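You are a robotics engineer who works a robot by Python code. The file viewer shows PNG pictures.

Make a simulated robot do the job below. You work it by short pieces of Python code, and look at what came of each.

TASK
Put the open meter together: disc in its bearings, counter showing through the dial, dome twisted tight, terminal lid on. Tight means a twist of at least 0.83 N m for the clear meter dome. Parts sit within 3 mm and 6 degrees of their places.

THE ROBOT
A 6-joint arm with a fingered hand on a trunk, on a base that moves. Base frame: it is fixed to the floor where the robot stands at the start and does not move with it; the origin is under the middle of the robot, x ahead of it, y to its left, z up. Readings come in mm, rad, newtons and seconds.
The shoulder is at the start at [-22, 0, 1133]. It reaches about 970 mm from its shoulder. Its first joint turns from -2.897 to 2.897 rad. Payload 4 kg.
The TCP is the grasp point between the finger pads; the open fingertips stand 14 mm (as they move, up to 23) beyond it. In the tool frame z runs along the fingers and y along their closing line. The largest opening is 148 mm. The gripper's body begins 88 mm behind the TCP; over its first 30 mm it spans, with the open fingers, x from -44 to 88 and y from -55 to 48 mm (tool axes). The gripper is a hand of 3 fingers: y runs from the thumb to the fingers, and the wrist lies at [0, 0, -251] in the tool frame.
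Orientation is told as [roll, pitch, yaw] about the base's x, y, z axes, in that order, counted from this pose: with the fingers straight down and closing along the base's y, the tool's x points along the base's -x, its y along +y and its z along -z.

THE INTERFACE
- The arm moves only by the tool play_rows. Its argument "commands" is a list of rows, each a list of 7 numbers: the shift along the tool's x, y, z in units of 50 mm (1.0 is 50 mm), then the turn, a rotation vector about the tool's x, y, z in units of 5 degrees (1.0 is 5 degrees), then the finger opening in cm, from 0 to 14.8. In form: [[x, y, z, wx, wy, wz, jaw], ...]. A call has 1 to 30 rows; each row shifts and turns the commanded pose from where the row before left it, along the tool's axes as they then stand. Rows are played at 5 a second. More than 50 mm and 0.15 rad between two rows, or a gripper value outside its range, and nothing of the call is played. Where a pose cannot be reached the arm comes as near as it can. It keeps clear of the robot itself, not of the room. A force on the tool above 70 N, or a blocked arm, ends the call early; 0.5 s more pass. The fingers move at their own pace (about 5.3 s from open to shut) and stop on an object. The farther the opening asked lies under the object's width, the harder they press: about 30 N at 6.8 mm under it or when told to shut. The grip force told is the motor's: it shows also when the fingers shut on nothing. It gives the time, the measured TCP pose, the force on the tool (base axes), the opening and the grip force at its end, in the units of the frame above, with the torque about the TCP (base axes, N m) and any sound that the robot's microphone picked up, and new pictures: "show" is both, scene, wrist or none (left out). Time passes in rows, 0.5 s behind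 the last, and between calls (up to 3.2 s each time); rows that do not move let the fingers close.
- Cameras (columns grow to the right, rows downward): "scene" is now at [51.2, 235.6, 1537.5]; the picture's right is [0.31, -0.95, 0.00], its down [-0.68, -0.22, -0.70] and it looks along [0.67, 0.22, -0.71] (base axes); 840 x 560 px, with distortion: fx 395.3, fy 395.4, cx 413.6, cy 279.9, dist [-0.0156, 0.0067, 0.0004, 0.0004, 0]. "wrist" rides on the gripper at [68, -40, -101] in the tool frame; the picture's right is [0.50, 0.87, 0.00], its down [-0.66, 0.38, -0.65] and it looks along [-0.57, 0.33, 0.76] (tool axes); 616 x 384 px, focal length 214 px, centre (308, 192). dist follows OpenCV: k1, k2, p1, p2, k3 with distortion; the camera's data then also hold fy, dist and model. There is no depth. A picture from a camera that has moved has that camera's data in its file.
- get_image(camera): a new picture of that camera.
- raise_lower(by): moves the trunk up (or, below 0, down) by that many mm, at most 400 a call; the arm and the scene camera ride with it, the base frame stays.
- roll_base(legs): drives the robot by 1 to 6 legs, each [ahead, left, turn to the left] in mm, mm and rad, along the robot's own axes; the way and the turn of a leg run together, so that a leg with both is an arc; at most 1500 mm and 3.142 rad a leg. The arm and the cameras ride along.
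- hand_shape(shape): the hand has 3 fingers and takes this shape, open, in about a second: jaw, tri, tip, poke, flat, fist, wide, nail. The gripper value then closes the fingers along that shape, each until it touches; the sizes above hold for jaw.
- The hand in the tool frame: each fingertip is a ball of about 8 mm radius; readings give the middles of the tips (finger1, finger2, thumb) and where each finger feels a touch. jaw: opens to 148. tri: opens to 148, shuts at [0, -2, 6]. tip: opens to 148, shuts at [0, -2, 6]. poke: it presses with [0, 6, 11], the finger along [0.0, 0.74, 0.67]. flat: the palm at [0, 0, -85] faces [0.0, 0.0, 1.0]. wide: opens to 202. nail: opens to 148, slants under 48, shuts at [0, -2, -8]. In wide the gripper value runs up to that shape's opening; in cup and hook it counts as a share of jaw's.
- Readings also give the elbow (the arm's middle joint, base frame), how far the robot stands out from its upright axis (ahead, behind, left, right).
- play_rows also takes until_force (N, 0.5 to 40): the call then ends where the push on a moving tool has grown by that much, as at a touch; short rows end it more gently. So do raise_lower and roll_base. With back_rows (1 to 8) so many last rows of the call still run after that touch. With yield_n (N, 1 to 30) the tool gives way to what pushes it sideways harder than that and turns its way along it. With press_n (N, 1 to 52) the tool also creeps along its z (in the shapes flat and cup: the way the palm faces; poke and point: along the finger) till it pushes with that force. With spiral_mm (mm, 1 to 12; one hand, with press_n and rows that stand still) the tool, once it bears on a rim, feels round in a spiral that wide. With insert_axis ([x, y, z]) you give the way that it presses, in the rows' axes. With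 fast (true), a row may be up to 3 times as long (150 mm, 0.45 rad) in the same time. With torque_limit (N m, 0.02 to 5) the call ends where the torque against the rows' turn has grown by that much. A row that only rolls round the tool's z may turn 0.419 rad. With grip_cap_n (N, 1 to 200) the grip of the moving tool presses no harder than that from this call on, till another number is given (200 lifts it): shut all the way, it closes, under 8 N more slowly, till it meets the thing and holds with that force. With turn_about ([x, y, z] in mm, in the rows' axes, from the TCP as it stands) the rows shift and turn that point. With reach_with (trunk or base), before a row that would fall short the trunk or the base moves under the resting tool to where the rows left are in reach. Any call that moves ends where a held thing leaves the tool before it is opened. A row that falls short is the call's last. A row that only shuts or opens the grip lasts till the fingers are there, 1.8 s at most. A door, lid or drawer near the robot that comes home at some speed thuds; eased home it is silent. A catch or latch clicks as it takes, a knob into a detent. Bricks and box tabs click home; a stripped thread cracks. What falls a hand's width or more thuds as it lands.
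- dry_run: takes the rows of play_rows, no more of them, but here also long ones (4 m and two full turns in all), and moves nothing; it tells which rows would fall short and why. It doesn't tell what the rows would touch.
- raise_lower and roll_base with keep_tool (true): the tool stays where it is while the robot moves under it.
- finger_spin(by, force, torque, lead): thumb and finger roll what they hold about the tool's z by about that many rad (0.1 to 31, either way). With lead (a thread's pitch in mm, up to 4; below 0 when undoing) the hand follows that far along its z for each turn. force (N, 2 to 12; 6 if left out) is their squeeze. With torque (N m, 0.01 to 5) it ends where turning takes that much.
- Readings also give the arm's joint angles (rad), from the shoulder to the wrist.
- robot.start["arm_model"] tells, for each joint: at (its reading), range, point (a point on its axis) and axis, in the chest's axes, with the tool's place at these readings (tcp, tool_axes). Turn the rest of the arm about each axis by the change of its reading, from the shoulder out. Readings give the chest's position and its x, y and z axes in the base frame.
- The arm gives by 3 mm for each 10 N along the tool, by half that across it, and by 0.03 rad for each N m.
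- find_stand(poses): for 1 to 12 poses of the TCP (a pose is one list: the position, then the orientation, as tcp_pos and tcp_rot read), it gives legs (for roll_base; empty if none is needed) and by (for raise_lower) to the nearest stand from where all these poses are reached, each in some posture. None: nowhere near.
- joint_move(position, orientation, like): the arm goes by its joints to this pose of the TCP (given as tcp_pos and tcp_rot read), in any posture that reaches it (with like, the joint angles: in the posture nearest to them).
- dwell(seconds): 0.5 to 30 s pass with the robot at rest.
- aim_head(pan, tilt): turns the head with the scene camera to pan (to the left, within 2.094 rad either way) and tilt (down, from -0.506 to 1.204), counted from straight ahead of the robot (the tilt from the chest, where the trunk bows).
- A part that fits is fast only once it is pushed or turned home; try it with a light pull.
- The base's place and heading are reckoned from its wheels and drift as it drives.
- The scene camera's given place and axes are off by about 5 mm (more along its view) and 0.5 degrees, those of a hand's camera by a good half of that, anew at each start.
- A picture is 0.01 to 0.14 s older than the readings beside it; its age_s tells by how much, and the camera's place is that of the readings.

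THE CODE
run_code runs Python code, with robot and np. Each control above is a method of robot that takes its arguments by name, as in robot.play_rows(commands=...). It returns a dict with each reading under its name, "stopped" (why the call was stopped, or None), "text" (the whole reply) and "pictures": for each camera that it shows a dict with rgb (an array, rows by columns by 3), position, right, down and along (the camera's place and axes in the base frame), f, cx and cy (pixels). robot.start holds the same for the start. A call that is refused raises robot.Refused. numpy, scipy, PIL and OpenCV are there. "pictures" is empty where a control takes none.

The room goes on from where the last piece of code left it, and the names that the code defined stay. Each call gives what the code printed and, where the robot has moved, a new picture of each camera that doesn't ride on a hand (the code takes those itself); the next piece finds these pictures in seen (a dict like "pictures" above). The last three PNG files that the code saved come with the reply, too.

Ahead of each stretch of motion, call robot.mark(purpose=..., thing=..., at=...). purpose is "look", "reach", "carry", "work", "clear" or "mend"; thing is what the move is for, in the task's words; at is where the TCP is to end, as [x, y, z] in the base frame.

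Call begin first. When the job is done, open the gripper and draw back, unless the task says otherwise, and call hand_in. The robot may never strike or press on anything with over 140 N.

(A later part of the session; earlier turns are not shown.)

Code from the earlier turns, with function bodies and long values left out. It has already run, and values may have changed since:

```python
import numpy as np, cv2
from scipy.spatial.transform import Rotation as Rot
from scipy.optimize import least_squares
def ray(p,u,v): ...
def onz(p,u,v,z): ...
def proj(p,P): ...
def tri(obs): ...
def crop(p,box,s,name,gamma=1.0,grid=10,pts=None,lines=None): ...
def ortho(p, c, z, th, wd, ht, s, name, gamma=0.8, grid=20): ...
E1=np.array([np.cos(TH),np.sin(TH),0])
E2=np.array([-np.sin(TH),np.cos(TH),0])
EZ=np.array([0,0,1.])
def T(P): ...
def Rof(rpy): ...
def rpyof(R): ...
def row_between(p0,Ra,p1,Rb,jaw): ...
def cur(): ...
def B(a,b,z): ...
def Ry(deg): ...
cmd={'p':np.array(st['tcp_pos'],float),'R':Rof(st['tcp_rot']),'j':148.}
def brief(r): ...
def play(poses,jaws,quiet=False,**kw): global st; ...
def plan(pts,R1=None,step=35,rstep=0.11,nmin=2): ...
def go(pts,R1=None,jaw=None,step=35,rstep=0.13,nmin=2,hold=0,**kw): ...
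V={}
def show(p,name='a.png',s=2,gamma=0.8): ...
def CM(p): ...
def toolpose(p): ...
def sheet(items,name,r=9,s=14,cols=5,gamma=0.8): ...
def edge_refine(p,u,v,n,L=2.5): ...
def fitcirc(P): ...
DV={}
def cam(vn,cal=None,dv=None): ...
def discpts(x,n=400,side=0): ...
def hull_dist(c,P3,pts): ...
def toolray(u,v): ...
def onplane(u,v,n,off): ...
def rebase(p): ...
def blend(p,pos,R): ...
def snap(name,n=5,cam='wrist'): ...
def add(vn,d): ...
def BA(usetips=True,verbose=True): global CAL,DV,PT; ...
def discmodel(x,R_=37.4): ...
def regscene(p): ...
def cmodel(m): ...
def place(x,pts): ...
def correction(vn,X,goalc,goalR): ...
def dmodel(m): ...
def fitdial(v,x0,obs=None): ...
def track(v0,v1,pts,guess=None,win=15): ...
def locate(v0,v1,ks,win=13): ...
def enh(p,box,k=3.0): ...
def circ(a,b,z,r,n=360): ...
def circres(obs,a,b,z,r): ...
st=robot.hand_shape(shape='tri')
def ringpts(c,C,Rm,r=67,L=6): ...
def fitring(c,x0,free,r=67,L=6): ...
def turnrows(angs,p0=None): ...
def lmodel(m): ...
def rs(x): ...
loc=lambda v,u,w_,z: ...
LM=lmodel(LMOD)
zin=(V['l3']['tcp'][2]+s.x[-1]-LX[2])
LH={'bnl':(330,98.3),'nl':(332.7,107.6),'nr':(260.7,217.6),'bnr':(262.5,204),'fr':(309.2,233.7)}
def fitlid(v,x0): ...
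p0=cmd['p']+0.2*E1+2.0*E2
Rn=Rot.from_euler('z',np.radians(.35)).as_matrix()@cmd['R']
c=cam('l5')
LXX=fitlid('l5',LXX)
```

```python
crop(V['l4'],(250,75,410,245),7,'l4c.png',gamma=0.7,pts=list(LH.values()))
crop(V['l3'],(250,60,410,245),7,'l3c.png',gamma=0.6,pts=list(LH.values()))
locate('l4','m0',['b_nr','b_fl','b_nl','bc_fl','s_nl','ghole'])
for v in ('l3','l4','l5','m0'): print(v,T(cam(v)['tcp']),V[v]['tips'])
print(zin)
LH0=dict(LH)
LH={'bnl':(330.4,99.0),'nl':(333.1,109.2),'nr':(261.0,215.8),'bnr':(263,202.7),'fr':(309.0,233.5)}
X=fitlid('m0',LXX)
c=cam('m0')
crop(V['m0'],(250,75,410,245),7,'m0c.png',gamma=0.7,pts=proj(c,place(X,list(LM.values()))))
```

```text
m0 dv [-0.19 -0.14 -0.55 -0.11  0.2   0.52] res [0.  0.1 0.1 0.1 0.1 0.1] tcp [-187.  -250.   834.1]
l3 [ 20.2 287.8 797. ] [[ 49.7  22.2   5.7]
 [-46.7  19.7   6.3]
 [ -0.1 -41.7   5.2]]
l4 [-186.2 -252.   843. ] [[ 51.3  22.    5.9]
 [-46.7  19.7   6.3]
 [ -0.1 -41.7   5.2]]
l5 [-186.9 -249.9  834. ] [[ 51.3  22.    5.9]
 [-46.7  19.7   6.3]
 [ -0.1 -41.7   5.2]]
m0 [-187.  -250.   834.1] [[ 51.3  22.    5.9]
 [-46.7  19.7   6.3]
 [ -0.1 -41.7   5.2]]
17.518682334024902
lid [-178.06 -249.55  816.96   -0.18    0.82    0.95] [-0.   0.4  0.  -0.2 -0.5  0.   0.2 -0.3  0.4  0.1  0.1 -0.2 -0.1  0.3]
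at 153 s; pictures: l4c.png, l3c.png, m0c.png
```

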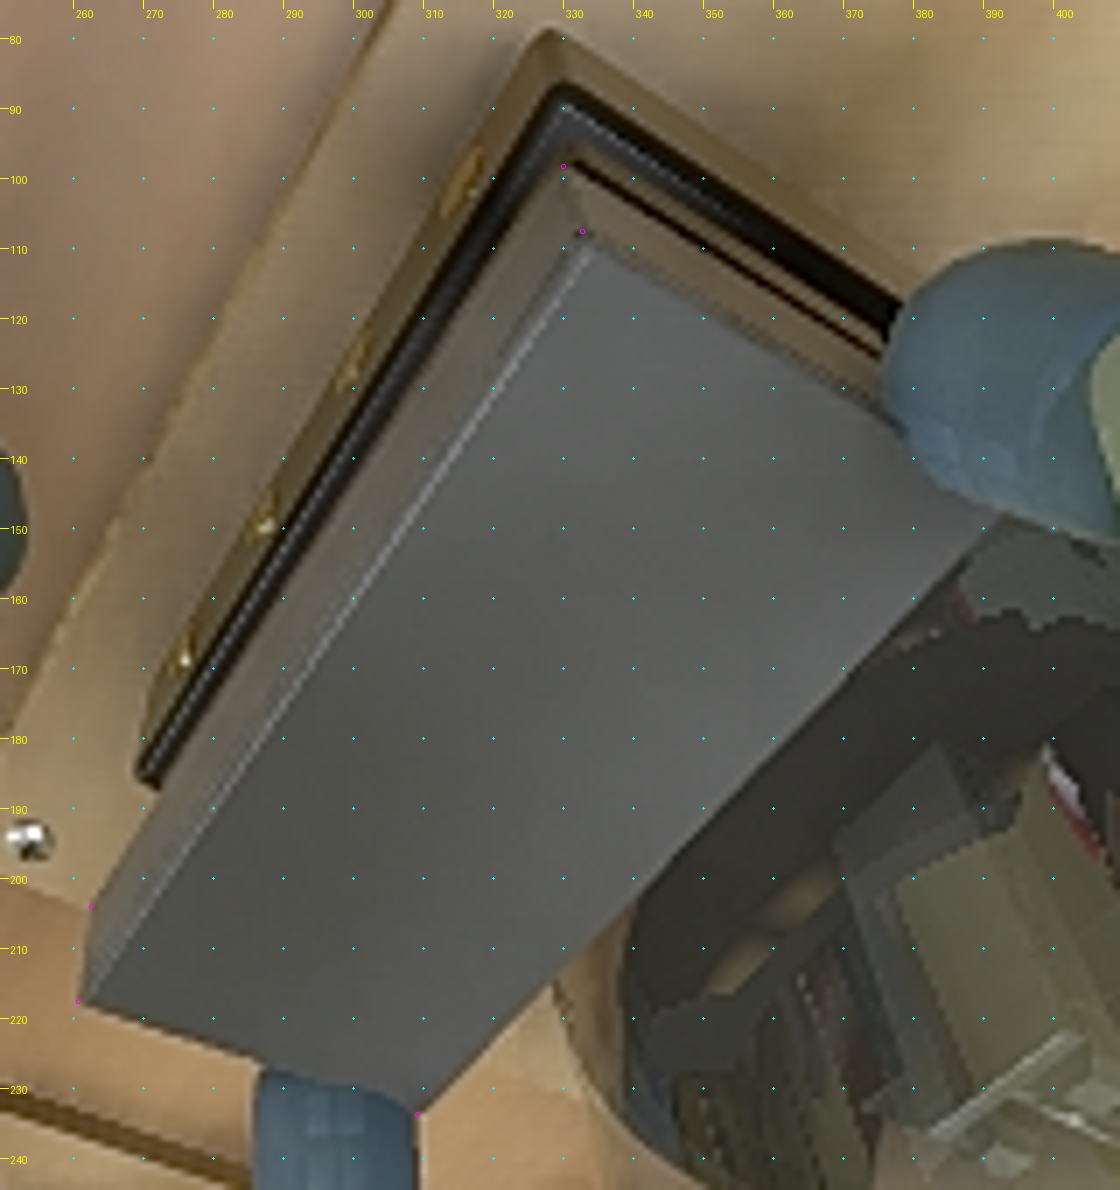

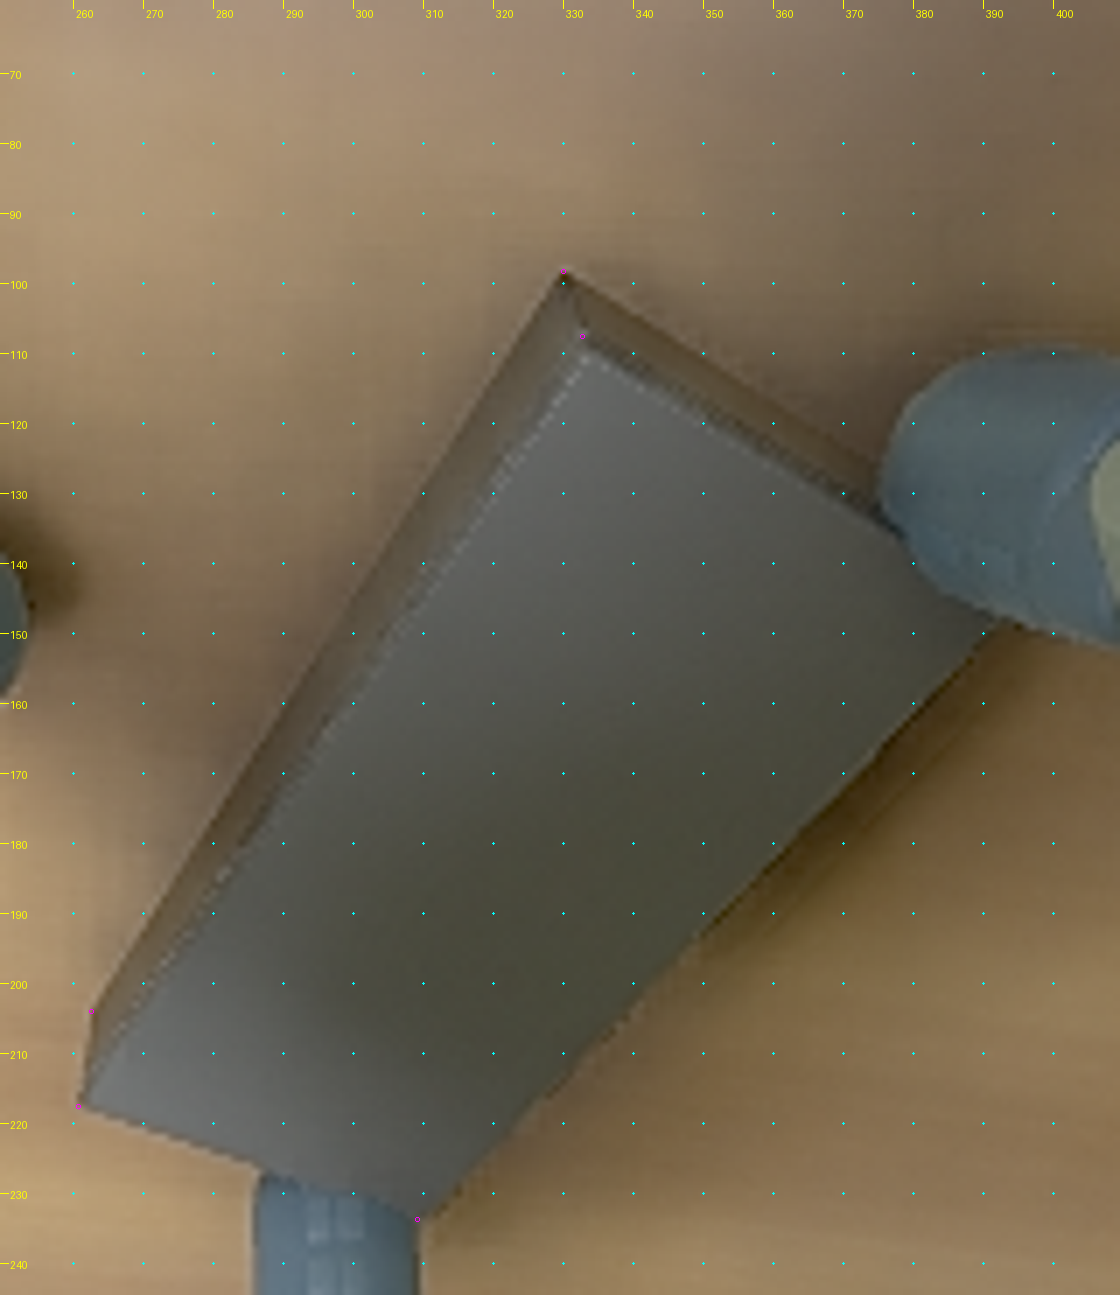

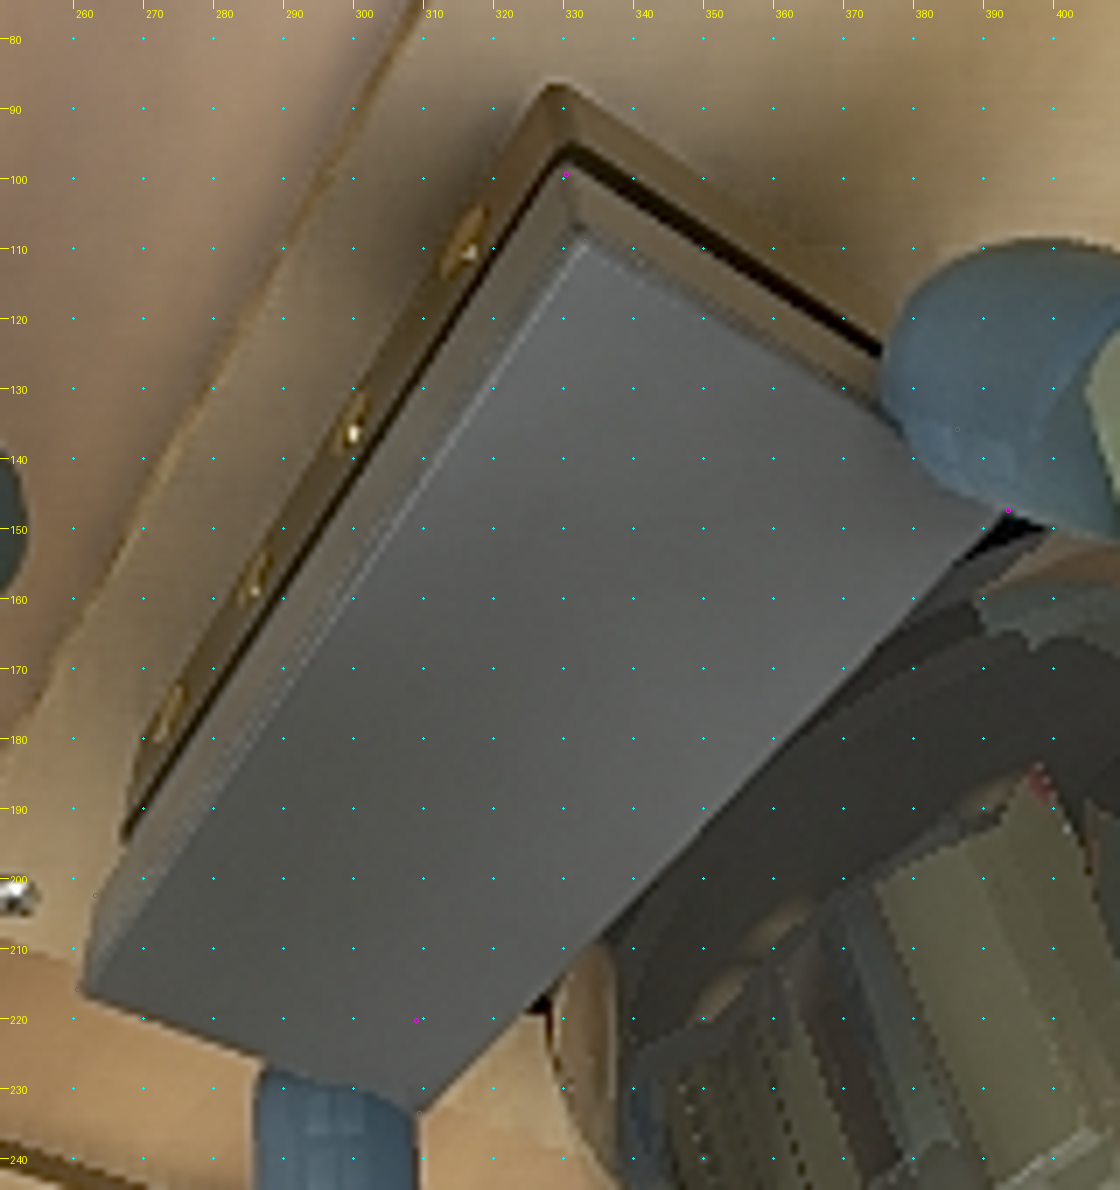

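```python
robot.mark(purpose='work',thing='terminal lid',at=[float(x) for x in B(-186.0,-249.7,826)])
R=cmd['R']
ps=[(B(-186.1,-249.7,834.6),R)]+[(B(-186.0,-249.7,z),R) for z in np.arange(833.6,825,-1.0)]
r=play(ps,[0]*len(ps),until_force=6,grip_cap_n=22)
snap('m1',3)
locate('l4','m1',['b_nr','b_fl','b_nl','bc_fl','s_nl','ghole'])
crop(V['m1'],(250,75,410,245),7,'m1c.png',gamma=0.7,pts=list(LH.values()))
```

```text
stop stopped in row 5: the force on the tool changed by as much as was asked; the commanded pose now lies on the row's line, as far along as the tool got | T [-187.2 -250.5  833.5] rot [  0.46  -0.17 -88.01] F [-0.5, 1.1, 2.4] M [0.09, -0.04, -0.02] gap 71.2 ff 22.2 tips [[50.4, 17.8, 4.8], [-47.3, 12.7, 5.3], [-0.8, -30.6, 2.7]]
    touch: [[45.1, 17.1, 5.7], [-42.3, 13.7, 4.7], -]
    joint angles: [0.986, 0.628, 0.0, 2.094, 0.314, 0.36, -1.307]
    joints allow a turn about the tool's z of: [4.189, -1.745]
    stopped in row 5: the force on the tool changed by as much as was asked; the commanded pose now lies on the row's line, as far along as the tool got
m1 tcp [-186.5 -250.2  833.7] [  0.47  -0.23 -88.04] cmd [-187.2 -250.5  833.5]
m1 dv [ 0.39  0.25 -0.25  0.66  0.27  0.22] res [0.1 0.2 0.1 0.8 0.1 0.2] tcp [-186.1 -250.2  833.5]
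at 154 s; pictures: scene, m1c.png
```

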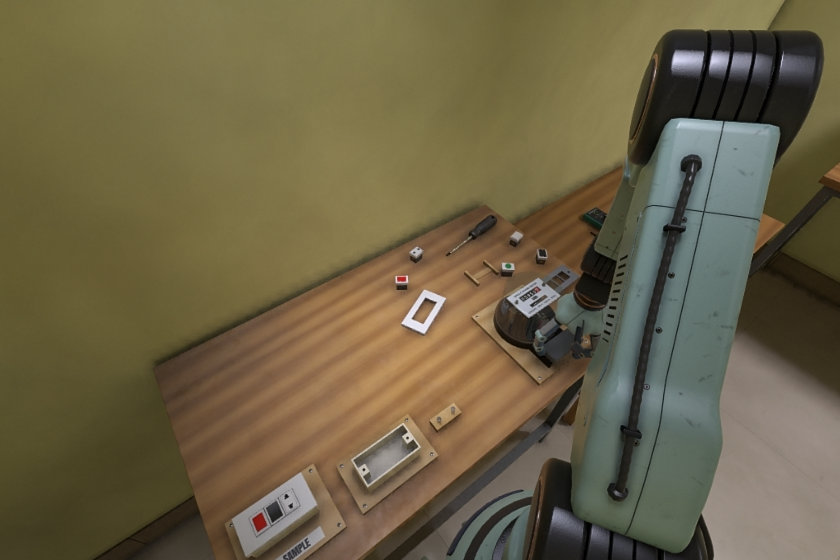

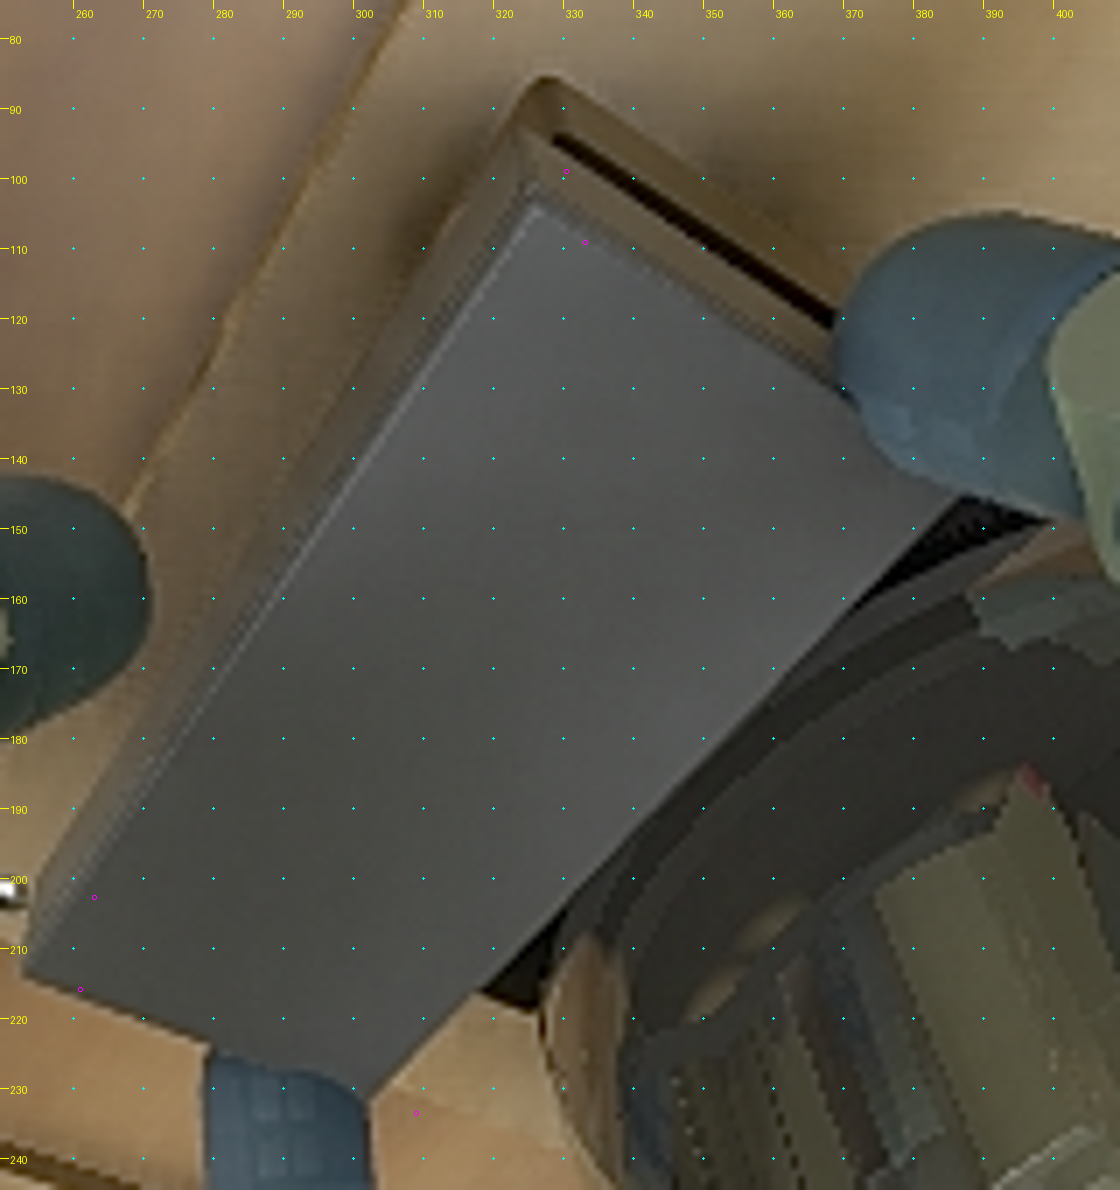

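```python
r=robot.get_image(camera='wrist'); print(r['text'])
snap('m2',3)
locate('l4','m2',['b_nr','b_fl','b_nl','bc_fl','s_nl','ghole'])
show(V['m2'],'m2.png')
crop(V['m2'],(240,75,400,245),7,'m2c.png',gamma=0.7)
snap('m2s',3,cam='scene')
crop(V['m2s'],(510,300,610,400),10,'m2s.png',gamma=0.7)
```

```text
taken
m2 tcp [-186.5 -250.2  833.7] [  0.47  -0.23 -88.04] cmd [-187.2 -250.5  833.5]
m2 dv [ 0.41  0.27 -0.25  0.52  0.27  0.11] res [0.1 0.2 0.1 0.4 0.1 0.2] tcp [-186.  -250.2  833.5]
at 158 s; pictures: m2.png, m2c.png, m2s.png
```

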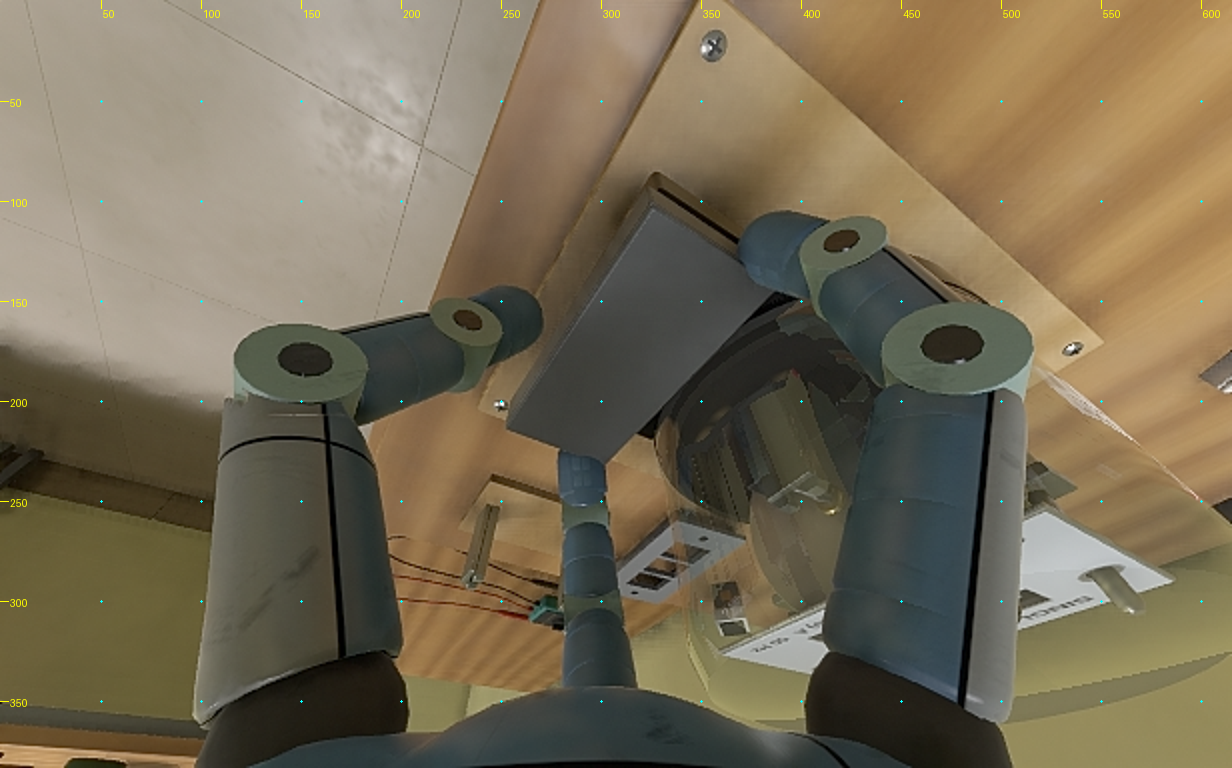

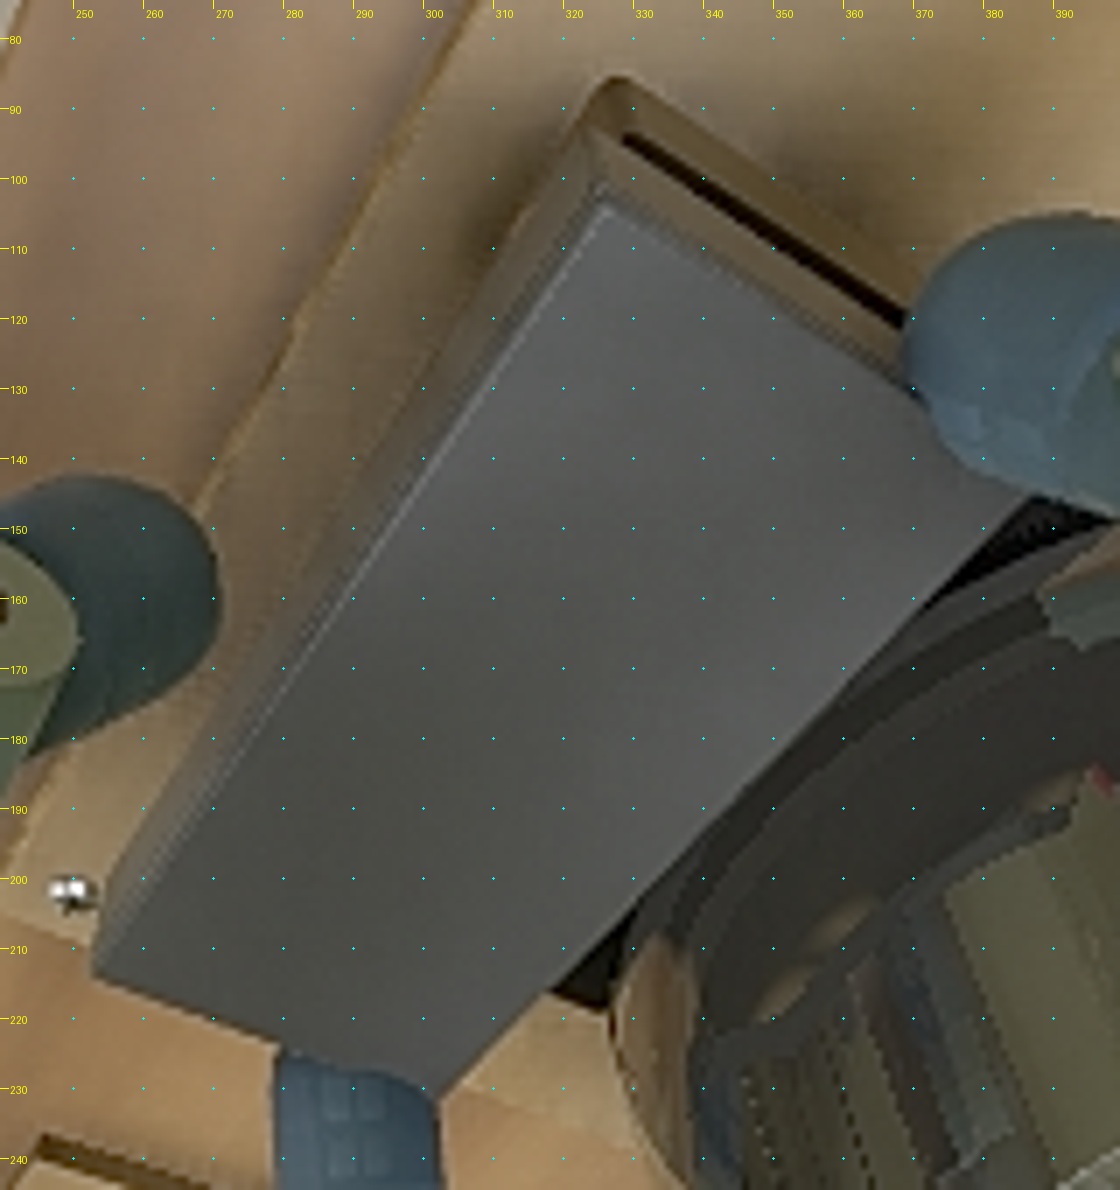

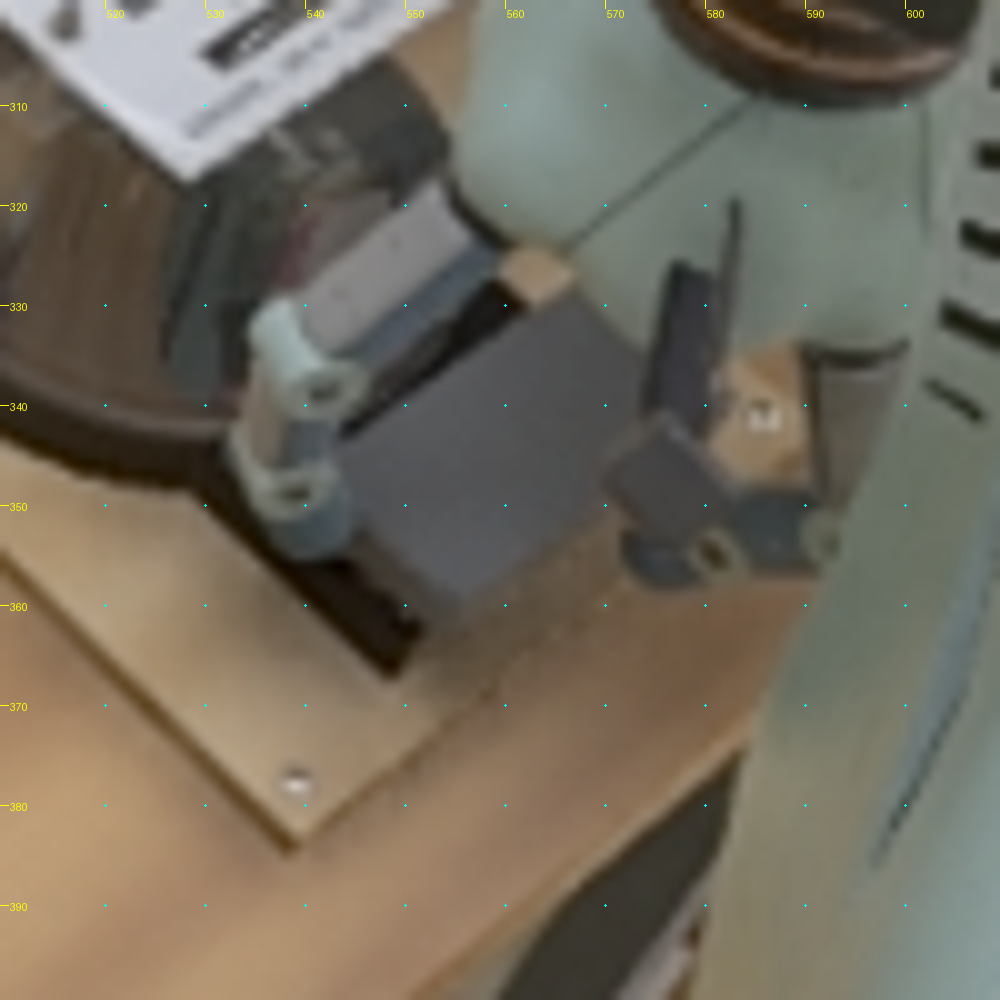

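```python
def fitlid2(v,x0,LH,edges,zprior=None):
    c=cam(v)
    def f(x):
        o=[(proj(c,place(x,[LM[k] for k in LH]))-list(LH.values())).ravel()]
        for (k1,k2),qs in edges.items():
            a,b_=proj(c,place(x,[LM[k1],LM[k2]]));n=np.array([(b_-a)[1],-(b_-a)[0]]);n/=np.linalg.norm(n)
            o.append((np.array(qs)-a)@n)
        if zprior is not None:o.append([0.5*(x[2]-zprior)])
        o.append(0.1*x[3:5])
        return np.concatenate(o)
    s=least_squares(f,x0);print(v,'lid',s.x.round(2),s.fun.round(1));return s.x
LH={'bnl':(323.3,93.5),'nl':(325.6,102.6),'nr':(252.3,213.6),'bnr':(254.8,200.3),'fr':(302.3,231.5)}
X2=fitlid2('m2',LXX,LH,{('fl','fr'):[(387,145.5),(318.3,215.7),(370.5,162)]},817.5)
print(list(V.keys()))
def rect(cx,cy,z,a,b,yaw=1.3):
    return place([cx,cy,z,0,0,yaw],[(-a/2,b/2,0),(a/2,b/2,0),(a/2,-b/2,0),(-a/2,-b/2,0),(-a/2,b/2,0)])
for v in V:
    if 'tcp' in V[v]:
        c=cam(v);d=B(-177.6,-249,819)-c['position']
        if d@c['along']>0:
            q=proj(c,[B(-177.6,-249,819)])[0]
            if 0<q[0]<616 and 0<q[1]<384 and np.linalg.norm(d)<330: print(v,q.round(),round(np.linalg.norm(d)),T(c['position']))
```

```text
m2 lid [-182.98 -249.03  818.06    0.03    1.28    0.12] [ 0.  -0.2  0.1  0.4 -0.3  0.   0.2 -0.4  0.2  0.4  0.4  0.   0.   0.3  0.   0.1]
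['m1', 'd1', 'W0', 'W3', 'W5', 'd2', 'd3', 'e1', 'e2', 'e3', 'e4', 'e5', 's1', 'c1', 'c2', 'c3', 'c4', 'c5', 'c6', 's2', 'c7', 'c8', 's3', 'n0', 'p1', 's4', 'p2', 'p3', 'q0', 'q1', 'q2', 'q3', 'r1', 'r2', 'r3', 'r4', 'r5', 'r6', 'r7', 'r8', 'r9', 'r10', 'r11', 's5', 'g1', 'g2', 'g3', 'g4', 'g5', 'g6', 'g7', 'g8', 'g9', 'h0', 's6', 'l1', 'l2', 'l3', 'l4', 'l5', 'm0', 'm0s', 'm2', 'm2s']
m1 [317. 174.] 142 [-229.2 -181.2  932.4]
e1 [214.  68.] 209 [-133.7 -179.2 1011.4]
e2 [210.  77.] 185 [-132.7 -180.6  984.8]
e3 [209.  81.] 181 [-133.7 -179.5  980.6]
e4 [209.  82.] 182 [-133.7 -178.7  980.7]
e5 [215.  87.] 232 [-132.7 -160.1 1028.5]
c1 [186. 299.] 324 [-94.   43.  930.9]
c2 [175. 324.] 316 [-93.   43.4 904.5]
c3 [175. 323.] 317 [-93.   43.8 905. ]
c4 [203.  49.] 236 [-104.  -179.2 1032.2]
c5 [200.  55.] 231 [ -98.3 -178.4 1024. ]
c6 [187.  59.] 211 [ -98.8 -178.2 1001.1]
c7 [187.  58.] 212 [ -98.3 -178.4 1002. ]
c8 [184.  56.] 230 [-109.4 -170.8 1023.8]
n0 [185.  56.] 229 [-109.5 -171.  1023.7]
r6 [308.  24.] 184 [-191.7 -250.3 1002.5]
r7 [307.  27.] 177 [-192.1 -251.6  995.2]
r8 [308.  27.] 172 [-191.8 -252.3  990.5]
r9 [306.  29.] 163 [-191.1 -251.8  981. ]
r10 [307.  28.] 168 [-190.8 -252.4  986.9]
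r11 [298.  12.] 213 [-181.8 -241.3 1031.9]
g4 [358.  13.] 267 [-155.  -292.6 1081.5]
g5 [390.  13.] 185 [-150.8 -294.9  996.4]
g6 [392.  15.] 176 [-151.6 -293.9  987.2]
g7 [206.  32.] 179 [-145.6 -192.4  985.7]
g8 [192.  61.] 186 [-131.1 -180.3  986. ]
g9 [193.  61.] 186 [-131.6 -180.7  986.1]
h0 [212.  53.] 232 [-130.7 -176.1 1034.1]
l4 [319. 164.] 149 [-228.  -182.6  942.2]
l5 [318. 175.] 143 [-229.5 -180.8  933.1]
m0 [319. 175.] 143 [-229.5 -181.   933.3]
m2 [317. 174.] 142 [-229.1 -181.1  932.4]
at 158 s; pictures: none, as the robot has not moved
```

```python
for v in ('e4','r9','g9'):
    c=cam(v)
    Ls=[proj(c,rect(-177.6,-249,819,33,80)),proj(c,rect(-177.6,-249,810,40.5,87.4))]
    q=np.vstack(Ls);x0,y0=(q.min(0)-15).astype(int);x1,y1=(q.max(0)+15).astype(int);y0=max(y0,0)
    crop(V[v],(int(x0),int(y0),int(x1),int(y1)),8,f'ov_{v}.png',gamma=0.45,pts=q)
```

```text
at 158 s; pictures: ov_e4.png, ov_r9.png, ov_g9.png
```

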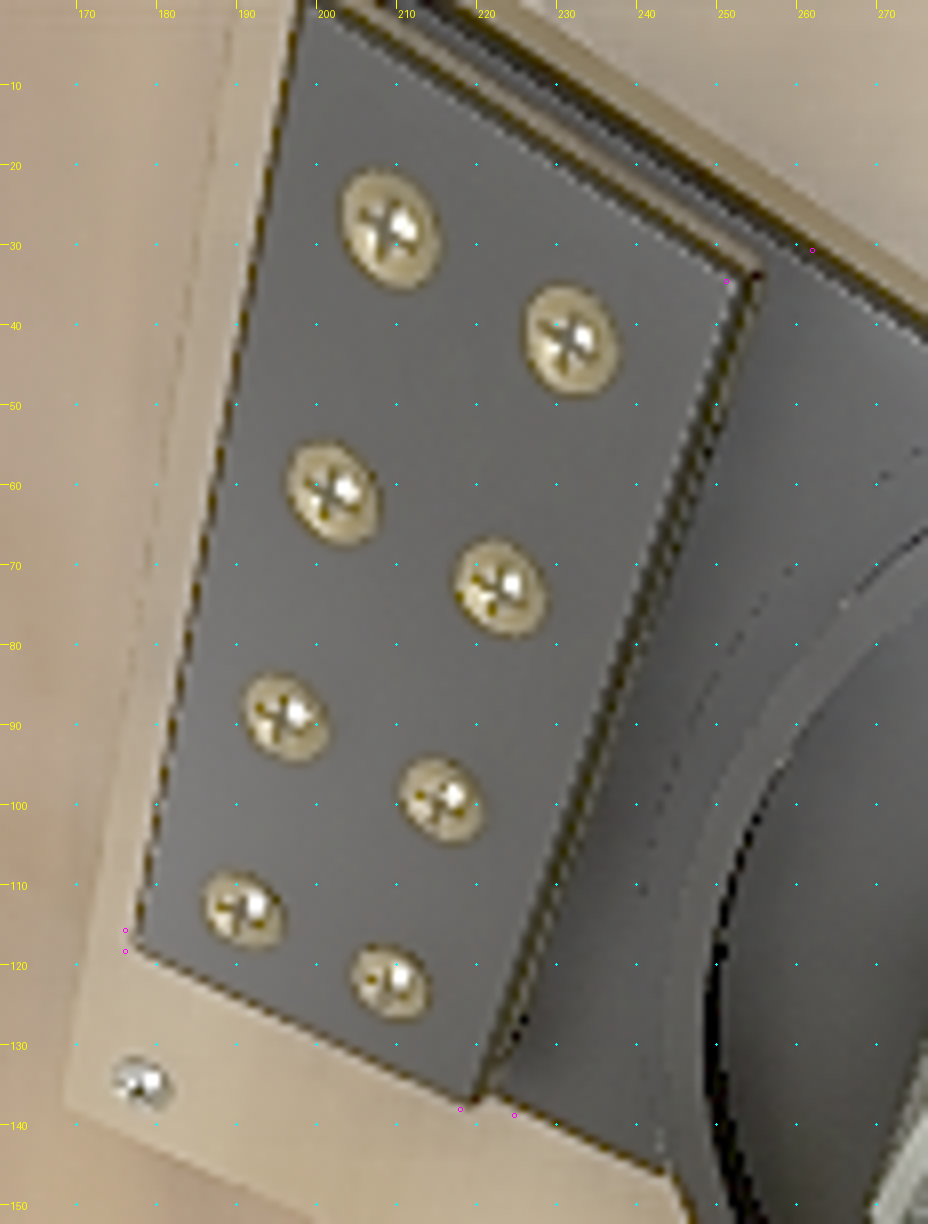

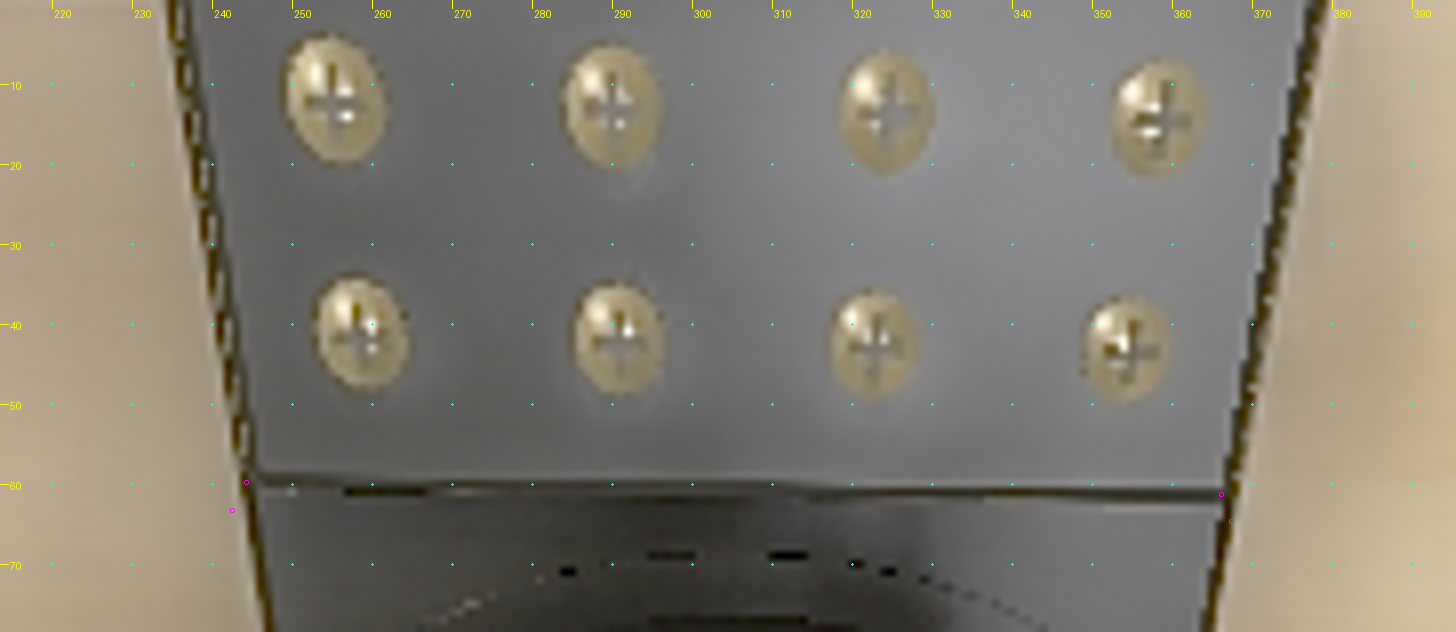

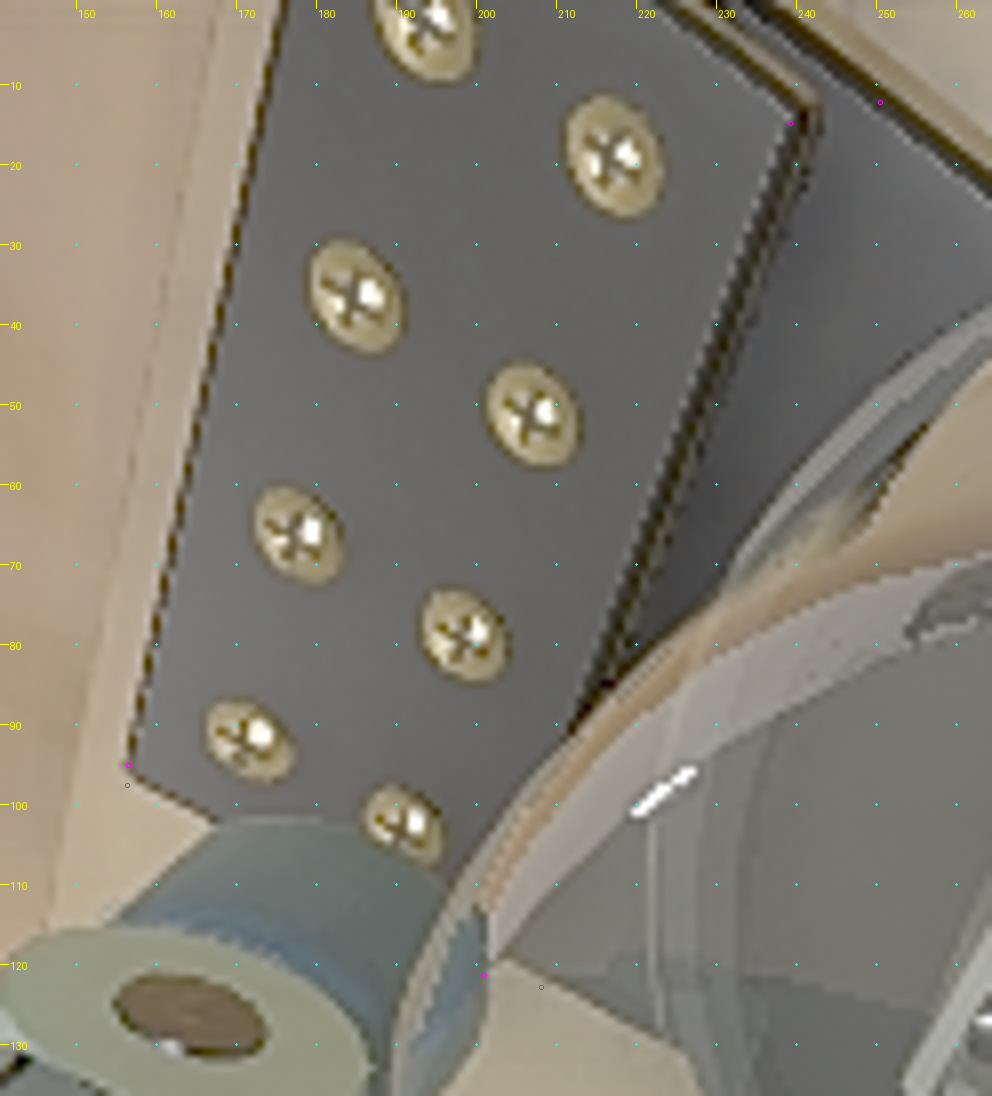

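```python
def Mf(P):  # meter-aligned frame about nominal boss centre
    d=T(P)-np.array([-177.6,-249,0]);a=np.radians(1.3)
    return np.array([d[0]*np.cos(a)+d[1]*np.sin(a),-d[0]*np.sin(a)+d[1]*np.cos(a),d[2]]).round(1)
obs={'e4':{'near':[(197.3,5),(190,42),(183.2,80),(177.6,114)],'right':[(185,122),(200,128.7),(215,135.4)],'far':[(252,38),(240.5,72),(228,109),(220,134)],'left':[(210,6),(230,20),(248,32)]},
     'g9':{'near':[(175.6,3),(167,42),(158.8,80)],'right':[(160,98.6),(166,101.5)],'far':[(238.3,18),(225,53),(213,86)],'left':[(226,3),(237,11.5)]},
     'r9':{'far':[(250,59),(300,59.8),(360,60.8)],'e_a':[(237,8),(241.5,37),(245,56)],'e_b':[(375.7,8),(370.5,37),(367,57)]}}
for z in (817,818,819):
    print('z',z)
    for v,o in obs.items():
        c=cam(v)
        print('  ',v,v in DV,{k:[Mf(onz(c,*q,z) if onz.__code__.co_argcount==4 else onz(c,q,z))[0 if k in('near','far') else 1] for q in qs] for k,qs in o.items()})
scr={'e4':[(209,28),(231.8,42),(201.8,61),(222.6,72.8),(196,89),(215,99.5),(190.7,113.3),(209.2,122)],'r9':[(255.5,11.8),(290,12.5),(324.3,13.5),(358.3,14.3),(258.5,41),(290.8,41.7),(323,42.4),(354.7,43)],'g9':[(216.3,18.8),(185,36.5),(206.6,51),(177.5,66),(198.6,79),(171.5,91.8)]}
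for v,qs in scr.items():
    c=cam(v);print(v,[tuple(map(float,Mf(onz(c,*q,819) if onz.__code__.co_argcount==4 else onz(c,q,819))[:2])) for q in qs])
```

```text
z 817
   e4 False {'near': [np.float64(-16.3), np.float64(-16.7), np.float64(-16.9), np.float64(-16.7)], 'right': [np.float64(-40.9), np.float64(-40.4), np.float64(-40.1)], 'far': [np.float64(17.2), np.float64(16.9), np.float64(16.5), np.float64(16.6)], 'left': [np.float64(40.4), np.float64(40.1), np.float64(39.9)]}
   g9 False {'near': [np.float64(-17.3), np.float64(-17.6), np.float64(-18.0)], 'right': [np.float64(-40.6), np.float64(-40.3)], 'far': [np.float64(16.2), np.float64(15.8), np.float64(15.6)], 'left': [np.float64(40.4), np.float64(40.4)]}
   r9 False {'far': [np.float64(16.4), np.float64(16.4), np.float64(16.6)], 'e_a': [np.float64(-39.9), np.float64(-39.9), np.float64(-39.6)], 'e_b': [np.float64(40.7), np.float64(40.6), np.float64(40.6)]}
z 818
   e4 False {'near': [np.float64(-15.9), np.float64(-16.4), np.float64(-16.6), np.float64(-16.4)], 'right': [np.float64(-40.2), np.float64(-39.7), np.float64(-39.4)], 'far': [np.float64(17.3), np.float64(17.1), np.float64(16.7), np.float64(16.8)], 'left': [np.float64(40.6), np.float64(40.1), np.float64(40.1)]}
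   g9 False {'near': [np.float64(-16.9), np.float64(-17.3), np.float64(-17.6)], 'right': [np.float64(-39.9), np.float64(-39.7)], 'far': [np.float64(16.4), np.float64(16.0), np.float64(15.8)], 'left': [np.float64(40.5), np.float64(40.6)]}
   r9 False {'far': [np.float64(16.2), np.float64(16.2), np.float64(16.4)], 'e_a': [np.float64(-39.7), np.float64(-39.7), np.float64(-39.3)], 'e_b': [np.float64(40.5), np.float64(40.4), np.float64(40.4)]}
z 819
   e4 False {'near': [np.float64(-15.6), np.float64(-16.0), np.float64(-16.2), np.float64(-16.0)], 'right': [np.float64(-39.5), np.float64(-39.1), np.float64(-38.7)], 'far': [np.float64(17.5), np.float64(17.2), np.float64(16.9), np.float64(16.9)], 'left': [np.float64(40.8), np.float64(40.3), np.float64(40.2)]}
   g9 False {'near': [np.float64(-16.5), np.float64(-16.9), np.float64(-17.2)], 'right': [np.float64(-39.3), np.float64(-39.1)], 'far': [np.float64(16.6), np.float64(16.2), np.float64(16.0)], 'left': [np.float64(40.7), np.float64(40.7)]}
   r9 False {'far': [np.float64(16.0), np.float64(16.1), np.float64(16.2)], 'e_a': [np.float64(-39.5), np.float64(-39.5), np.float64(-39.1)], 'e_b': [np.float64(40.2), np.float64(40.1), np.float64(40.1)]}
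e4 [(-7.1, 30.3), (7.1, 30.3), (-7.3, 10.2), (6.7, 10.1), (-7.1, -9.7), (6.6, -10.2), (-7.3, -29.9), (6.8, -29.7)]
r9 [(-7.7, -29.1), (-7.6, -9.2), (-7.5, 10.7), (-7.3, 30.7), (6.2, -29.3), (6.4, -9.3), (6.4, 10.8), (6.6, 30.8)]
g9 [(5.6, 30.5), (-8.0, 10.7), (5.7, 10.6), (-8.2, -9.2), (6.1, -9.4), (-8.1, -29.3)]
at 158 s; pictures: none, as the robot has not moved
```

```python
from scipy.ndimage import map_coordinates,gaussian_filter1d
def edgeprof(v,a,b,t0,t1,w=5):
    im=V[v]['rgb'].astype(float);a=np.array(a);b=np.array(b);d=(b-a)/np.linalg.norm(b-a);n=np.array([d[1],-d[0]])
    ts=np.linspace(t0,t1,25);s=np.arange(-w,w+.01,0.1)
    Pq=a[None,None]+ts[:,None,None]*(b-a)+s[None,:,None]*n
    pr=np.stack([map_coordinates(im[...,k],[Pq[...,1],Pq[...,0]],order=3).mean(0) for k in range(3)],1)
    g=np.linalg.norm(gaussian_filter1d(pr,4,axis=0,order=1),axis=1)
    i=np.argmax(g*np.exp(-0.5*(s/2.5)**2))
    lo,hi=max(i-5,0),min(i+6,len(s));i=lo+np.argmax(g[lo:hi])
    return a+(t0+t1)/2*(b-a)+s[i]*n,g[i]*10
segs={('fl','fr'):[(0.05,0.2),(0.3,0.45),(0.55,0.7),(0.86,0.97)],('nr','fr'):[(0.05,0.25),(0.25,0.48)],('nl','fl'):[(0.1,0.35),(0.35,0.62)],('bnl','bfl'):[(0.2,0.45),(0.45,0.72)],('bnl','bnr'):[(0.05,0.25),(0.3,0.5),(0.55,0.75),(0.93,0.99)],('bnr','nr'):[(0.25,0.8)]}
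def autofit(v,x0,it=2,zp=None,tiltw=0.1):
    c=cam(v);x=np.array(x0,float)
    for _ in range(it):
        ed={};G=[]
        for (k1,k2),rs in segs.items():
            a,b_=proj(c,place(x,[LM[k1],LM[k2]]));o=[edgeprof(v,a,b_,*r_) for r_ in rs]
            o=[e for e in o if e[1]>4]
            if o: ed[(k1,k2)]=[e[0] for e in o];G+=[round(e[1]) for e in o]
        def f(x):
            o=[]
            for (k1,k2),qs in ed.items():
                a,b_=proj(c,place(x,[LM[k1],LM[k2]]));n=np.array([(b_-a)[1],-(b_-a)[0]]);n/=np.linalg.norm(n)
                o.append((np.array(qs)-a)@n)
            if zp is not None:o.append([0.5*(x[2]-zp)])
            o.append(tiltw*x[3:5]);return np.concatenate(o)
        s=least_squares(f,x,loss='soft_l1',f_scale=0.3);x=s.x
    print(v,x.round(2),s.fun.round(1),G)
    return x,ed
xa,ea=autofit('l4',[-177.8,-251,826.5,0,0,1.2])
xb,eb=autofit('m0',X)
xc,ec=autofit('m2',X2)
c=cam('m2')
crop(V['m2'],(240,75,400,245),7,'m2c.png',gamma=0.7,pts=[q for qs in ec.values() for q in qs])
crop(V['m0'],(240,75,400,245),7,'m0c.png',gamma=0.7,pts=[q for qs in eb.values() for q in qs])
```

```text
l4 [-178.97 -249.94  828.83    0.91    3.32    1.82] [-0.1  0.1  0.1 -0.1  0.  -0.1  0.  -0.2  0.4 -0.1  0.1  0.1 -0.3  0.   0.2  0.1  0.3] [49, 67, 58, 105, 106, 110, 18, 21, 74, 70, 48, 50, 59, 61, 51]
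m0 [-179.32 -248.02  819.25    0.97    2.48    2.08] [-0.3 -0.   0.1  0.   0.1 -0.3 -0.2 -0.2  0.4  0.1  0.2  0.1 -0.2  0.1 -0.   0.1  0.2] [62, 74, 69, 89, 94, 105, 19, 23, 77, 73, 73, 79, 77, 48, 61]
m2 [-183.83 -248.04  819.36    0.56    1.8     0.61] [ 0.   0.  -0.1 -0.2 -0.  -0.1  0.3 -0.7  0.2 -0.   0.1 -0.2  0.   0.1  0.2  0.1  0.2] [72, 60, 63, 86, 82, 94, 12, 19, 76, 66, 15, 12, 4, 46, 51]
at 158 s; pictures: m2c.png, m0c.png
```

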